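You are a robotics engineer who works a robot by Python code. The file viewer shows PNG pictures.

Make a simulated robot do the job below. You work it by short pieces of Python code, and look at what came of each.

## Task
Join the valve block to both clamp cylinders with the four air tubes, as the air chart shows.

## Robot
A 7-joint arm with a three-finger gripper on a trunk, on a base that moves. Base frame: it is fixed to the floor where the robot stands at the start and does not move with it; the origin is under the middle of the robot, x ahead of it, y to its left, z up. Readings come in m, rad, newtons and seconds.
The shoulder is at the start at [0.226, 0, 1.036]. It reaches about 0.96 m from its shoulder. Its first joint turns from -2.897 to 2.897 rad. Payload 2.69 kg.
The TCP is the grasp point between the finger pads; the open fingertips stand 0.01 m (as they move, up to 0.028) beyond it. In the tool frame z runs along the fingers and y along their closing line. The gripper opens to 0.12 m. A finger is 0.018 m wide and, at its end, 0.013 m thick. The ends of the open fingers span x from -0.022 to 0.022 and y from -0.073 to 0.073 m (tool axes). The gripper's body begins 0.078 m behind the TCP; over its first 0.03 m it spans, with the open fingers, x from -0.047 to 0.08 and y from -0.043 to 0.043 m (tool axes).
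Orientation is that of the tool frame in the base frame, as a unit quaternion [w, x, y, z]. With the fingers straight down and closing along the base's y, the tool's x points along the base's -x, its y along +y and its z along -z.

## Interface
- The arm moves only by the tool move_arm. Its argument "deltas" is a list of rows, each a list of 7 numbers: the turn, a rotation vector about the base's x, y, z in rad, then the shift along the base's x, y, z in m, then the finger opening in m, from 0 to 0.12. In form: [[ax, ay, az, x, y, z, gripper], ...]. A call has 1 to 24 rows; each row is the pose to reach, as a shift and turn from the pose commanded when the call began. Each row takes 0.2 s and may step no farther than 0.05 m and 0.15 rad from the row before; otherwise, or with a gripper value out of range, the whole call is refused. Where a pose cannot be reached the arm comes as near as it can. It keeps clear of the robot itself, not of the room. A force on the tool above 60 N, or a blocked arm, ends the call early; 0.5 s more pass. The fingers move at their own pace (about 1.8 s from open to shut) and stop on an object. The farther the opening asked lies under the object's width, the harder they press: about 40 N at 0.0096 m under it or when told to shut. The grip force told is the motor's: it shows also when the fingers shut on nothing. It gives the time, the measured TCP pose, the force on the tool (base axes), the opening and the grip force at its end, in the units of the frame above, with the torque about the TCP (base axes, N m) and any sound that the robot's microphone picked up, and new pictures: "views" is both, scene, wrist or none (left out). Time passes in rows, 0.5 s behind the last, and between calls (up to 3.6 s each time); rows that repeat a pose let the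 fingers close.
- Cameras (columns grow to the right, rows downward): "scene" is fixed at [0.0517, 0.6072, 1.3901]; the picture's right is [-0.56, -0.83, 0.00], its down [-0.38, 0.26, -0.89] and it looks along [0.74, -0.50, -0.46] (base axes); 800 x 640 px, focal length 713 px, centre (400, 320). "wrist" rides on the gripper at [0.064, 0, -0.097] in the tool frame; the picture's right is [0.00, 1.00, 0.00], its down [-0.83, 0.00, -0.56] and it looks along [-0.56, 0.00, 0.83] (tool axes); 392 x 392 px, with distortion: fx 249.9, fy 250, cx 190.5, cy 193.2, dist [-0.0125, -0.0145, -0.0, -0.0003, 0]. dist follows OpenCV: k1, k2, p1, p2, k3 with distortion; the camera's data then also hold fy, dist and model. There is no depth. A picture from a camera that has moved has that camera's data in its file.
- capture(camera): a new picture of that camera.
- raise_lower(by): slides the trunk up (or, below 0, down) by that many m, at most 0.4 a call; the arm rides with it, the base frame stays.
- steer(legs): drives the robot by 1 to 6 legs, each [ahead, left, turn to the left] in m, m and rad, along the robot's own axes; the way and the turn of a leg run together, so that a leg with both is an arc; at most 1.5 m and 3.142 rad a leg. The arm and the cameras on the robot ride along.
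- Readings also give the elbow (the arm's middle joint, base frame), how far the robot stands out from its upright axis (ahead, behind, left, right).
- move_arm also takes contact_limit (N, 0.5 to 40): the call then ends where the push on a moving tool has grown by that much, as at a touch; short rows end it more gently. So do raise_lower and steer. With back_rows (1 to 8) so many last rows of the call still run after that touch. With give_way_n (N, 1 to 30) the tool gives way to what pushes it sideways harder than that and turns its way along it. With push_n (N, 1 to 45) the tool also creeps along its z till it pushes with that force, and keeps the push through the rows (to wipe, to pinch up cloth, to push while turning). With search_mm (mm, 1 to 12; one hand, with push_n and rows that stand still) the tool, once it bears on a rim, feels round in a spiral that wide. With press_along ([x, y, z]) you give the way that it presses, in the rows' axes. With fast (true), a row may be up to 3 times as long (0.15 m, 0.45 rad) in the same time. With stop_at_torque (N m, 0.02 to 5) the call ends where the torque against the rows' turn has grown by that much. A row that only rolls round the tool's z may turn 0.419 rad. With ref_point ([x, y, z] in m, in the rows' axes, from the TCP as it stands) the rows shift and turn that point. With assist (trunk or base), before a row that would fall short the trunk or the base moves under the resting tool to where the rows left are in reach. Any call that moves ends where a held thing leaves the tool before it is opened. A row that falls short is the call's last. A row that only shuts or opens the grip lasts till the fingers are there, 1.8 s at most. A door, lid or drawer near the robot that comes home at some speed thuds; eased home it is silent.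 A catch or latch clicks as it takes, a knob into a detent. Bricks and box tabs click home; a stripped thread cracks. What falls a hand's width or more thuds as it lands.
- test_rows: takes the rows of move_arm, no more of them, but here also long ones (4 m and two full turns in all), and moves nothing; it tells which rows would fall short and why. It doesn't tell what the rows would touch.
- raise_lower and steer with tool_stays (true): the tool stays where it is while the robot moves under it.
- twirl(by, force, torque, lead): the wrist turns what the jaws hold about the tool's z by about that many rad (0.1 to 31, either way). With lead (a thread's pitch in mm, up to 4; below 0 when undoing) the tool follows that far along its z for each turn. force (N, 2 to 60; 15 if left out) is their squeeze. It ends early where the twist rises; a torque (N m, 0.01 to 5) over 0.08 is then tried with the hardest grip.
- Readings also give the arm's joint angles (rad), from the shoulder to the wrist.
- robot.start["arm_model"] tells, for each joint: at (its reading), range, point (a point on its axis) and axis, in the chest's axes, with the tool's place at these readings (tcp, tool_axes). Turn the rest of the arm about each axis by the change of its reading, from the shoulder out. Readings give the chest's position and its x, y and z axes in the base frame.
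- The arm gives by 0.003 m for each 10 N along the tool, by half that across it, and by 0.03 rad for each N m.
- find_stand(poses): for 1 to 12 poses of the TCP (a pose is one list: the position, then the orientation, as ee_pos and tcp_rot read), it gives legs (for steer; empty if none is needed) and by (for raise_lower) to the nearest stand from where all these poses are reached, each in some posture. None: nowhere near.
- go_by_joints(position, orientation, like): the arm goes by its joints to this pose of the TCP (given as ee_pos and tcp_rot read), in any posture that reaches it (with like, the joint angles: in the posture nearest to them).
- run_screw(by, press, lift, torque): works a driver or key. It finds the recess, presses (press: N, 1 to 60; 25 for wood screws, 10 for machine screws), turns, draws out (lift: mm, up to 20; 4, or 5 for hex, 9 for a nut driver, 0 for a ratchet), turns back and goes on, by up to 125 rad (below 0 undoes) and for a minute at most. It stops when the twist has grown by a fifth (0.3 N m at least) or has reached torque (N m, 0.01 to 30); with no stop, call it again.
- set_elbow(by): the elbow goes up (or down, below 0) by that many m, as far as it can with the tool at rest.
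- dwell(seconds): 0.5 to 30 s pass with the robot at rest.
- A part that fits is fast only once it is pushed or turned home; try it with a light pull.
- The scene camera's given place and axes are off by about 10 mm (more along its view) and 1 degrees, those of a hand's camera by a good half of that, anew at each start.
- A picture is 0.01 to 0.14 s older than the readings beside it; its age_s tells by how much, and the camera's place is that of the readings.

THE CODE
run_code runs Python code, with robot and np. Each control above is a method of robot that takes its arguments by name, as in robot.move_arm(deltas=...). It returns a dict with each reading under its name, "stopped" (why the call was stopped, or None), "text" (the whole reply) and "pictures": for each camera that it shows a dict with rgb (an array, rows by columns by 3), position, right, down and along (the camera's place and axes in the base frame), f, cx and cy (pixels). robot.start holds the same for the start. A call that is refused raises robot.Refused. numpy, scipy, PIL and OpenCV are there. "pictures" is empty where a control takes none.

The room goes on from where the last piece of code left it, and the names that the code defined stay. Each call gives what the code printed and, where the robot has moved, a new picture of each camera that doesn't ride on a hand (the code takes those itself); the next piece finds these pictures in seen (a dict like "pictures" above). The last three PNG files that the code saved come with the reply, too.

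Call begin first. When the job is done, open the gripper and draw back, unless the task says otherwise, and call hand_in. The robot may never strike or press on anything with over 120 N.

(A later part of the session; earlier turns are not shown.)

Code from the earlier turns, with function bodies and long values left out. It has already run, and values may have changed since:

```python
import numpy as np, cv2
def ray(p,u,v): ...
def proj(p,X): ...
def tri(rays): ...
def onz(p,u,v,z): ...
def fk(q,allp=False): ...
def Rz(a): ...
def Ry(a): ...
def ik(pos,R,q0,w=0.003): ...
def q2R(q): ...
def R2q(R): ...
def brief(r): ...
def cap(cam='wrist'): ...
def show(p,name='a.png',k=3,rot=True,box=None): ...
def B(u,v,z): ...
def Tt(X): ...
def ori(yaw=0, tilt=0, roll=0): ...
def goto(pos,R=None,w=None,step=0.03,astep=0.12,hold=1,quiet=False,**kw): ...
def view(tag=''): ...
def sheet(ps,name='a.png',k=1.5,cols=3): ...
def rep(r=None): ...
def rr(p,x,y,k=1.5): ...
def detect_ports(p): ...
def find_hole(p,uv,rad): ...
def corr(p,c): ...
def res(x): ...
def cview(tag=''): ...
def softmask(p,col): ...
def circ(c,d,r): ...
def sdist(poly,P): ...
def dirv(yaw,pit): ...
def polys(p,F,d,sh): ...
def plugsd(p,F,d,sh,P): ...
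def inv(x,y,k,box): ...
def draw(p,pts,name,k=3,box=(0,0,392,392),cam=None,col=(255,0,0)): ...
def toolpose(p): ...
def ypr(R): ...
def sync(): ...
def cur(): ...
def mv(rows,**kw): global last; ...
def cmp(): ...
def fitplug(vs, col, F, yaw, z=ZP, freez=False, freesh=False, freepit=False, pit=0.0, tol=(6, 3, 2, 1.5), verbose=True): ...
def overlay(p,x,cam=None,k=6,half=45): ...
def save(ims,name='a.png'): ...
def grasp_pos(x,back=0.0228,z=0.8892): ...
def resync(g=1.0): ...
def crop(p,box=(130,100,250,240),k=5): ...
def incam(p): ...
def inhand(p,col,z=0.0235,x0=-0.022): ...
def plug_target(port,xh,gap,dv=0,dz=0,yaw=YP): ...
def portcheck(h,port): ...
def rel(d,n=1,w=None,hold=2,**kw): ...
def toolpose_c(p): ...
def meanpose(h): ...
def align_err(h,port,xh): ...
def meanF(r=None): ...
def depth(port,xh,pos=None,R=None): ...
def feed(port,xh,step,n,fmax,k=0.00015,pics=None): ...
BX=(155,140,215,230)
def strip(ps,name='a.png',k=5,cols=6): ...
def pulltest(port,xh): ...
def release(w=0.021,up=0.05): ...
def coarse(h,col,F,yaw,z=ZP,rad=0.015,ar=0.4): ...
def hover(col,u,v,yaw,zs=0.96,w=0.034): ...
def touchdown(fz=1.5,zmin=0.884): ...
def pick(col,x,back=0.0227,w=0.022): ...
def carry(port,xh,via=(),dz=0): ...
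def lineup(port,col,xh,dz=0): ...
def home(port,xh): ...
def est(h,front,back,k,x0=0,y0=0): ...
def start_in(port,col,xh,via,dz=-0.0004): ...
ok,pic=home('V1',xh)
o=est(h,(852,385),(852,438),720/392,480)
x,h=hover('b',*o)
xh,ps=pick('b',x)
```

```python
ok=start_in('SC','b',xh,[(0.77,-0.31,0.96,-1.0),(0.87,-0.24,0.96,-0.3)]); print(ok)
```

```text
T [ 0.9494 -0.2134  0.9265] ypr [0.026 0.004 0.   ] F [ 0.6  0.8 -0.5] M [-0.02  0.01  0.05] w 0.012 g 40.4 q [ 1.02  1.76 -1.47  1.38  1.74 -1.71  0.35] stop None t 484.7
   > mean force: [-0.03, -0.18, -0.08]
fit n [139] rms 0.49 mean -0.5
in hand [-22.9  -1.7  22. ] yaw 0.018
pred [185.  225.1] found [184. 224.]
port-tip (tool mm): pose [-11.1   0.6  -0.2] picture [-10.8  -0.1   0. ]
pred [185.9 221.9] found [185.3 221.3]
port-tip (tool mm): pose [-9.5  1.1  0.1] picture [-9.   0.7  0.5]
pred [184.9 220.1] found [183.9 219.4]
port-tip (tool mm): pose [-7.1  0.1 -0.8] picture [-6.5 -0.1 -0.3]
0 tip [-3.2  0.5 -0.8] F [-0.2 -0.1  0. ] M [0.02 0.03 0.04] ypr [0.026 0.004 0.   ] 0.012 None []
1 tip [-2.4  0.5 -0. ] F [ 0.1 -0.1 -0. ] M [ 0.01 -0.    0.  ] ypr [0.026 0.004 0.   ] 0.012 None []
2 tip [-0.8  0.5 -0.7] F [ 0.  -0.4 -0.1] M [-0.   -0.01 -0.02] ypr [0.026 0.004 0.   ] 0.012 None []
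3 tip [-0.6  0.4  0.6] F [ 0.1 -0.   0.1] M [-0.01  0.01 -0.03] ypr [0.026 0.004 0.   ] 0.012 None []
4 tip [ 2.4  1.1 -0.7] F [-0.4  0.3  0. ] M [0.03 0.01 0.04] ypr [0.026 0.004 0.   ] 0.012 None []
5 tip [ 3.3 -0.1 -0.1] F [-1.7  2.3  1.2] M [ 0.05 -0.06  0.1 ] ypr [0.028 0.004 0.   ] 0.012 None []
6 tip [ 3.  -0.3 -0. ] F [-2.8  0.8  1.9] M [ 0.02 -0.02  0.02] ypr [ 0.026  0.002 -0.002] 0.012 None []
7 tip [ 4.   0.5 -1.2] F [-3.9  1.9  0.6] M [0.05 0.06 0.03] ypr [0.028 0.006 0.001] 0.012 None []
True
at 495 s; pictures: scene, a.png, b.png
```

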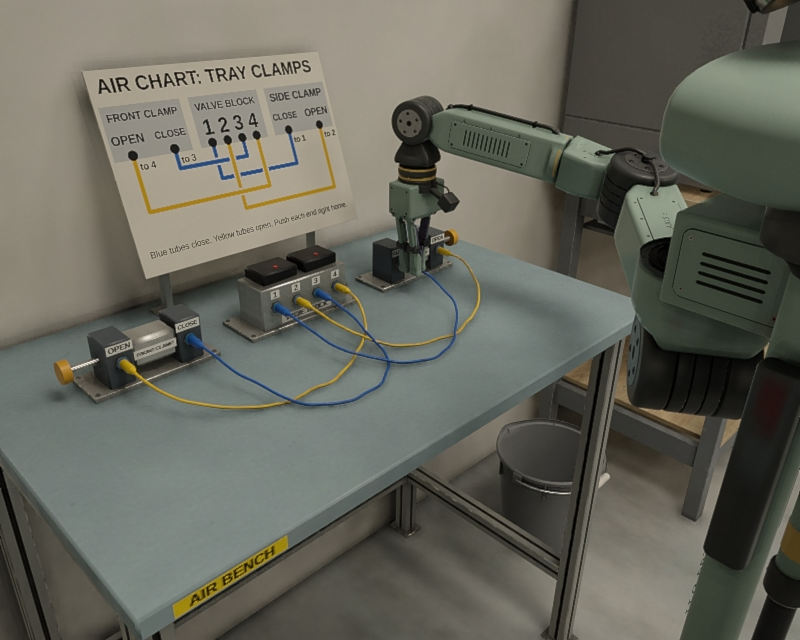

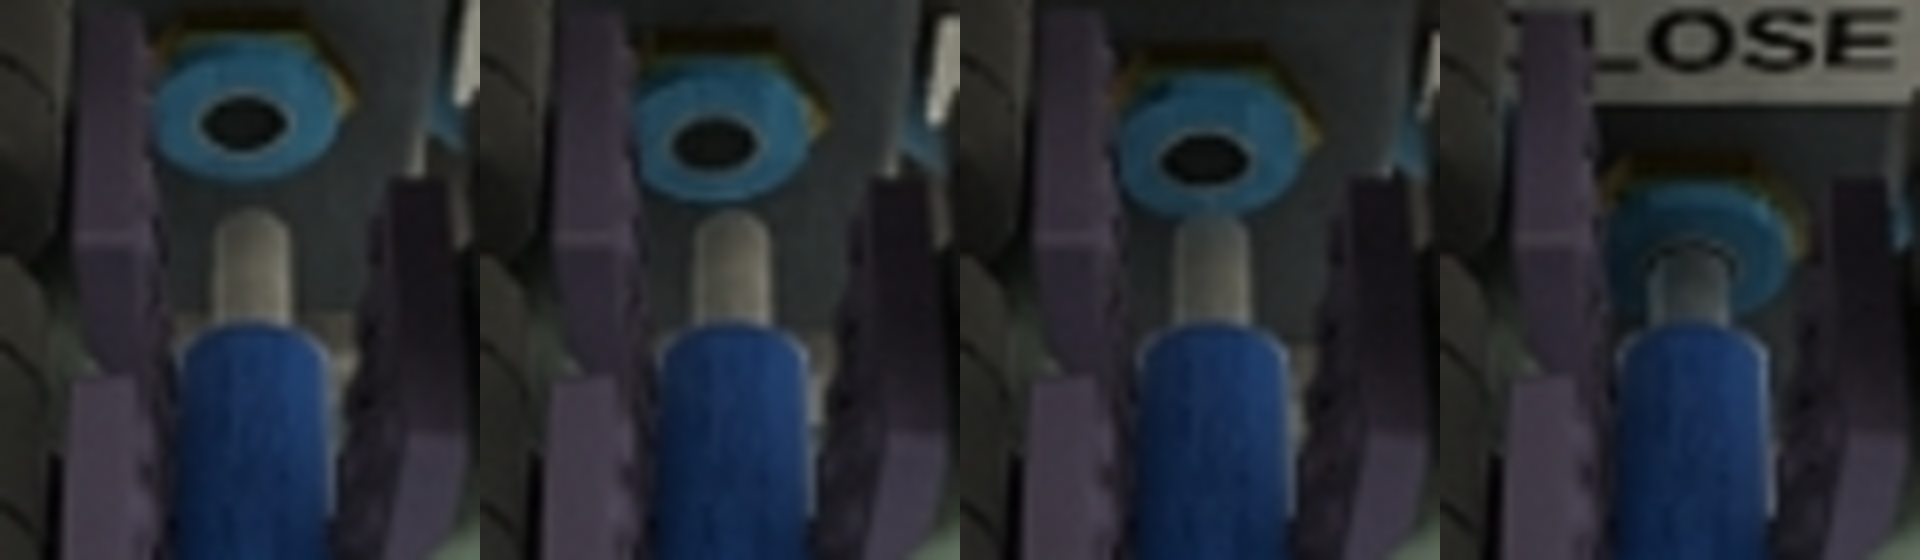

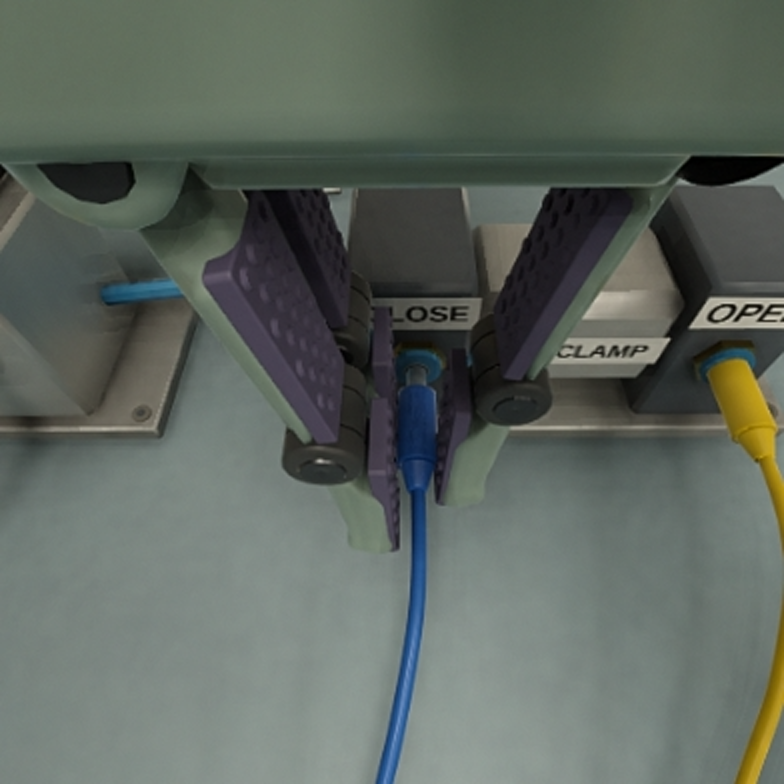

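```python
ok,pic=home('SC',xh); print(ok)
if ok:
    release()
    ps=[]
    goto(B(0.93,-0.26,1.0),ori(0,0),hold=0,quiet=True)
    for v in (-0.26,0.0,0.257):
        goto(B(0.93,v,0.99),ori(0,0),w=0.12,hold=5,quiet=True); ps.append(cview())
    save([crop(q,(90,130,290,290),3) for q in ps[::-1]])
    goto(B(0.74,-0.15,1.08),ori(0,0),w=0.12,hold=3)
    last=robot.dwell(seconds=3)
    sc_=cap('scene'); show(sc_,'b.png',k=3,rot=False,box=(40,200,520,430))
```

```text
0 tip [ 6.9 -0.3 -0.4] F [-3.5  0.6  0.1] M [-0.01  0.09  0.03] ypr [ 0.026  0.006 -0.001] 0.012 None []
1 tip [ 9.   1.6 -0.6] F [-5.   1.4  0.2] M [0.03 0.08 0.04] ypr [0.028 0.006 0.001] 0.012 None []
2 tip [ 9.3  0.7 -1.4] F [-7.   0.6  0.3] M [0.01 0.14 0.  ] ypr [ 0.026  0.01  -0.001] 0.012 None []
3 tip [ 9.7  0.5 -1.4] F [-8.3  1.   0.3] M [0.01 0.18 0.04] ypr [ 0.026  0.01  -0.003] 0.012 None []
4 tip [ 9.9  0.9 -0.1] F [-11.1   1.7  -0. ] M [0.02 0.24 0.09] ypr [ 0.026  0.016 -0.   ] 0.012 None []
5 tip [10.4  0.9 -0.1] F [-13.    0.2   1.5] M [-0.    0.22  0.05] ypr [ 0.024  0.014 -0.003] 0.012 None []
6 tip [12.4  1.  -0.8] F [-9.9  0.6  1.4] M [-0.    0.2  -0.01] ypr [ 0.026  0.012 -0.001] 0.012 None []
7 tip [14.2 -0.2  0.1] F [-9.8 -0.6  0. ] M [-0.01  0.23 -0.03] ypr [ 0.024  0.014 -0.003] 0.012 None ['heard: snap']
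8 tip [14.3 -0.2  0.1] F [-15.8  -1.   -0.1] M [-0.01  0.32 -0.01] ypr [ 0.024  0.018 -0.002] 0.012 None []
9 tip [14.2 -0.2  0. ] F [-18.7  -0.4   0.1] M [0.01 0.32 0.03] ypr [ 0.024  0.022 -0.002] 0.012 None []
10 tip [14.3 -0.1 -0. ] F [-22.7   0.3  -0.1] M [-0.01  0.42  0.06] ypr [ 0.026  0.026 -0.001] 0.012 None []
eased [14.3 -0.2  0.1] [-3.2 -2.  -0.1]
pull [14.3 -0.2  0.1] [-2.3 -1.2 -2. ] []
pull [14.4 -0.2  0.2] [ 2.  -1.6 -1.9] []
pull [13.6 -1.7 -1.1] [ 5.4 -2.3 -0.6] []
back [13.5 -1.7 -1.2] [ 0.5 -0.2 -1.9]
True
T [ 0.9733 -0.2138  0.9258] ypr [ 0.024  0.006 -0.001] F [-0.2 -0.2  0.1] M [-0.01 -0.01  0.  ] w 0.0213 g 0.0 q [ 0.94  1.74 -1.47  1.26  1.7  -1.72  0.31] stop None t 511.4
   > mean force: [0.09, -0.15, -0.31]
T [ 0.9719 -0.2118  0.9781] ypr [ 0.024  0.004 -0.002] F [-0.2  0.1 -0.3] M [-0.01 -0.01 -0.02] w 0.0213 g 0.0 q [ 0.92  1.81 -1.42  1.2   1.75 -1.8   0.29] stop None t 514.3
T [ 0.7392 -0.1518  1.0818] ypr [-0.002  0.002 -0.004] F [-0.5  0.8  0.4] M [-0.01  0.    0.02] w 0.1197 g 0.1 q [ 1.42  1.94 -1.02  1.94  2.14 -1.9   0.72] stop None t 526.5
   > mean force: [0.03, -0.3, -0.1]
at 530 s; pictures: scene, a.png, b.png
```

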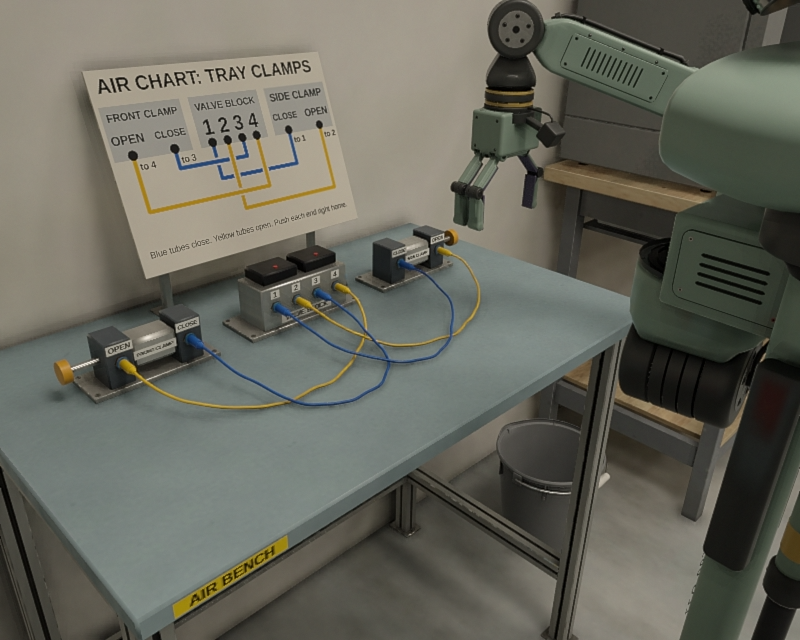

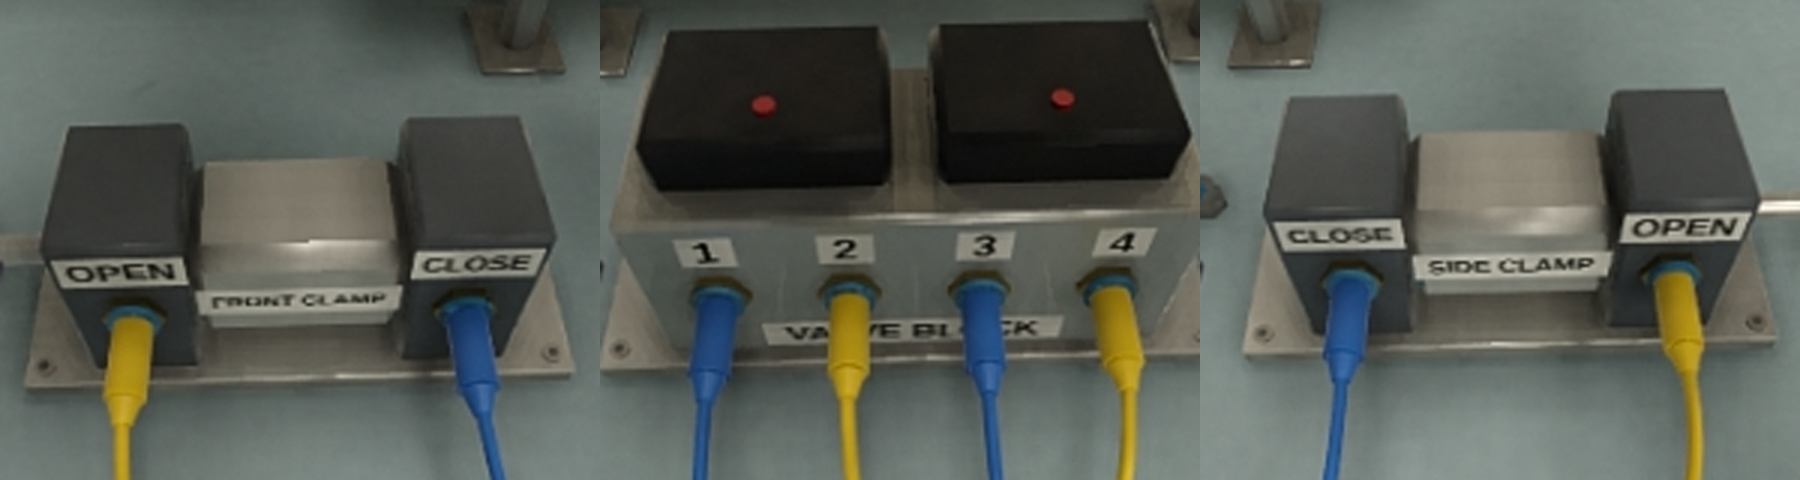

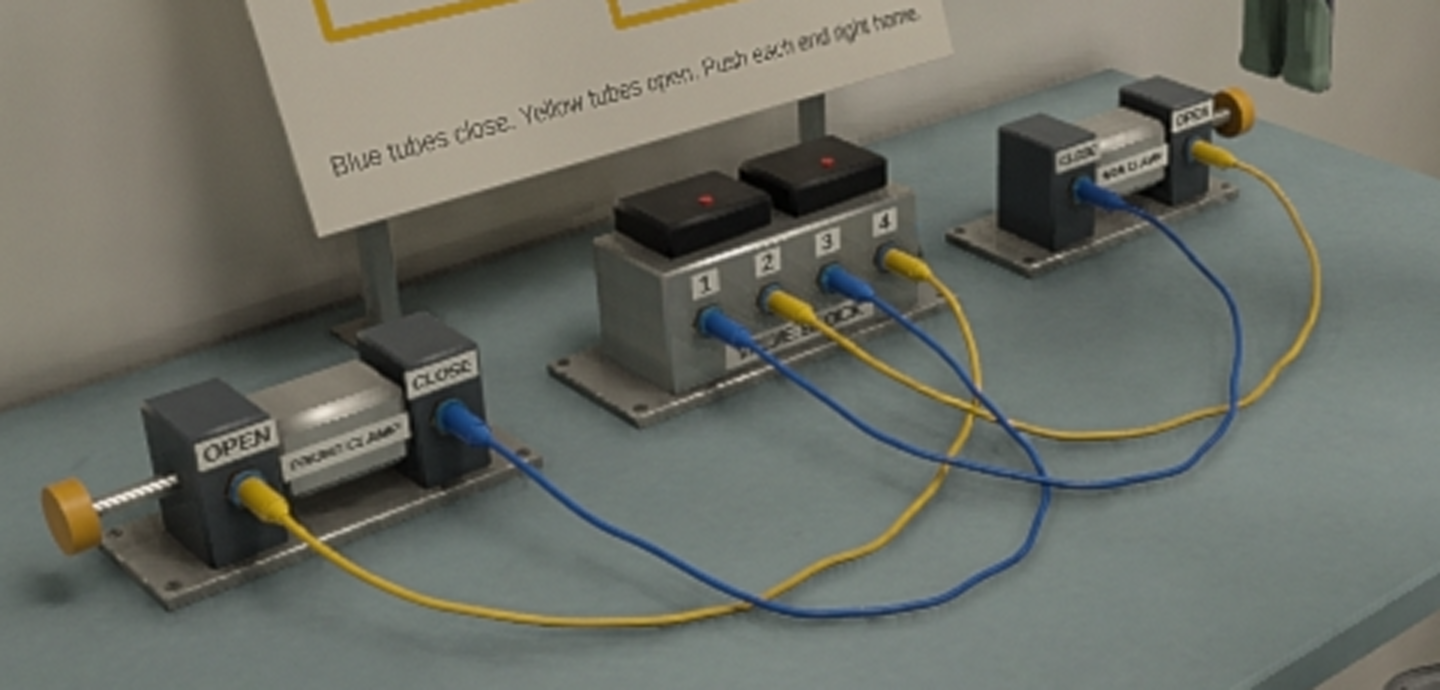

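Request:
hand_in()

```text
Handed in.
```

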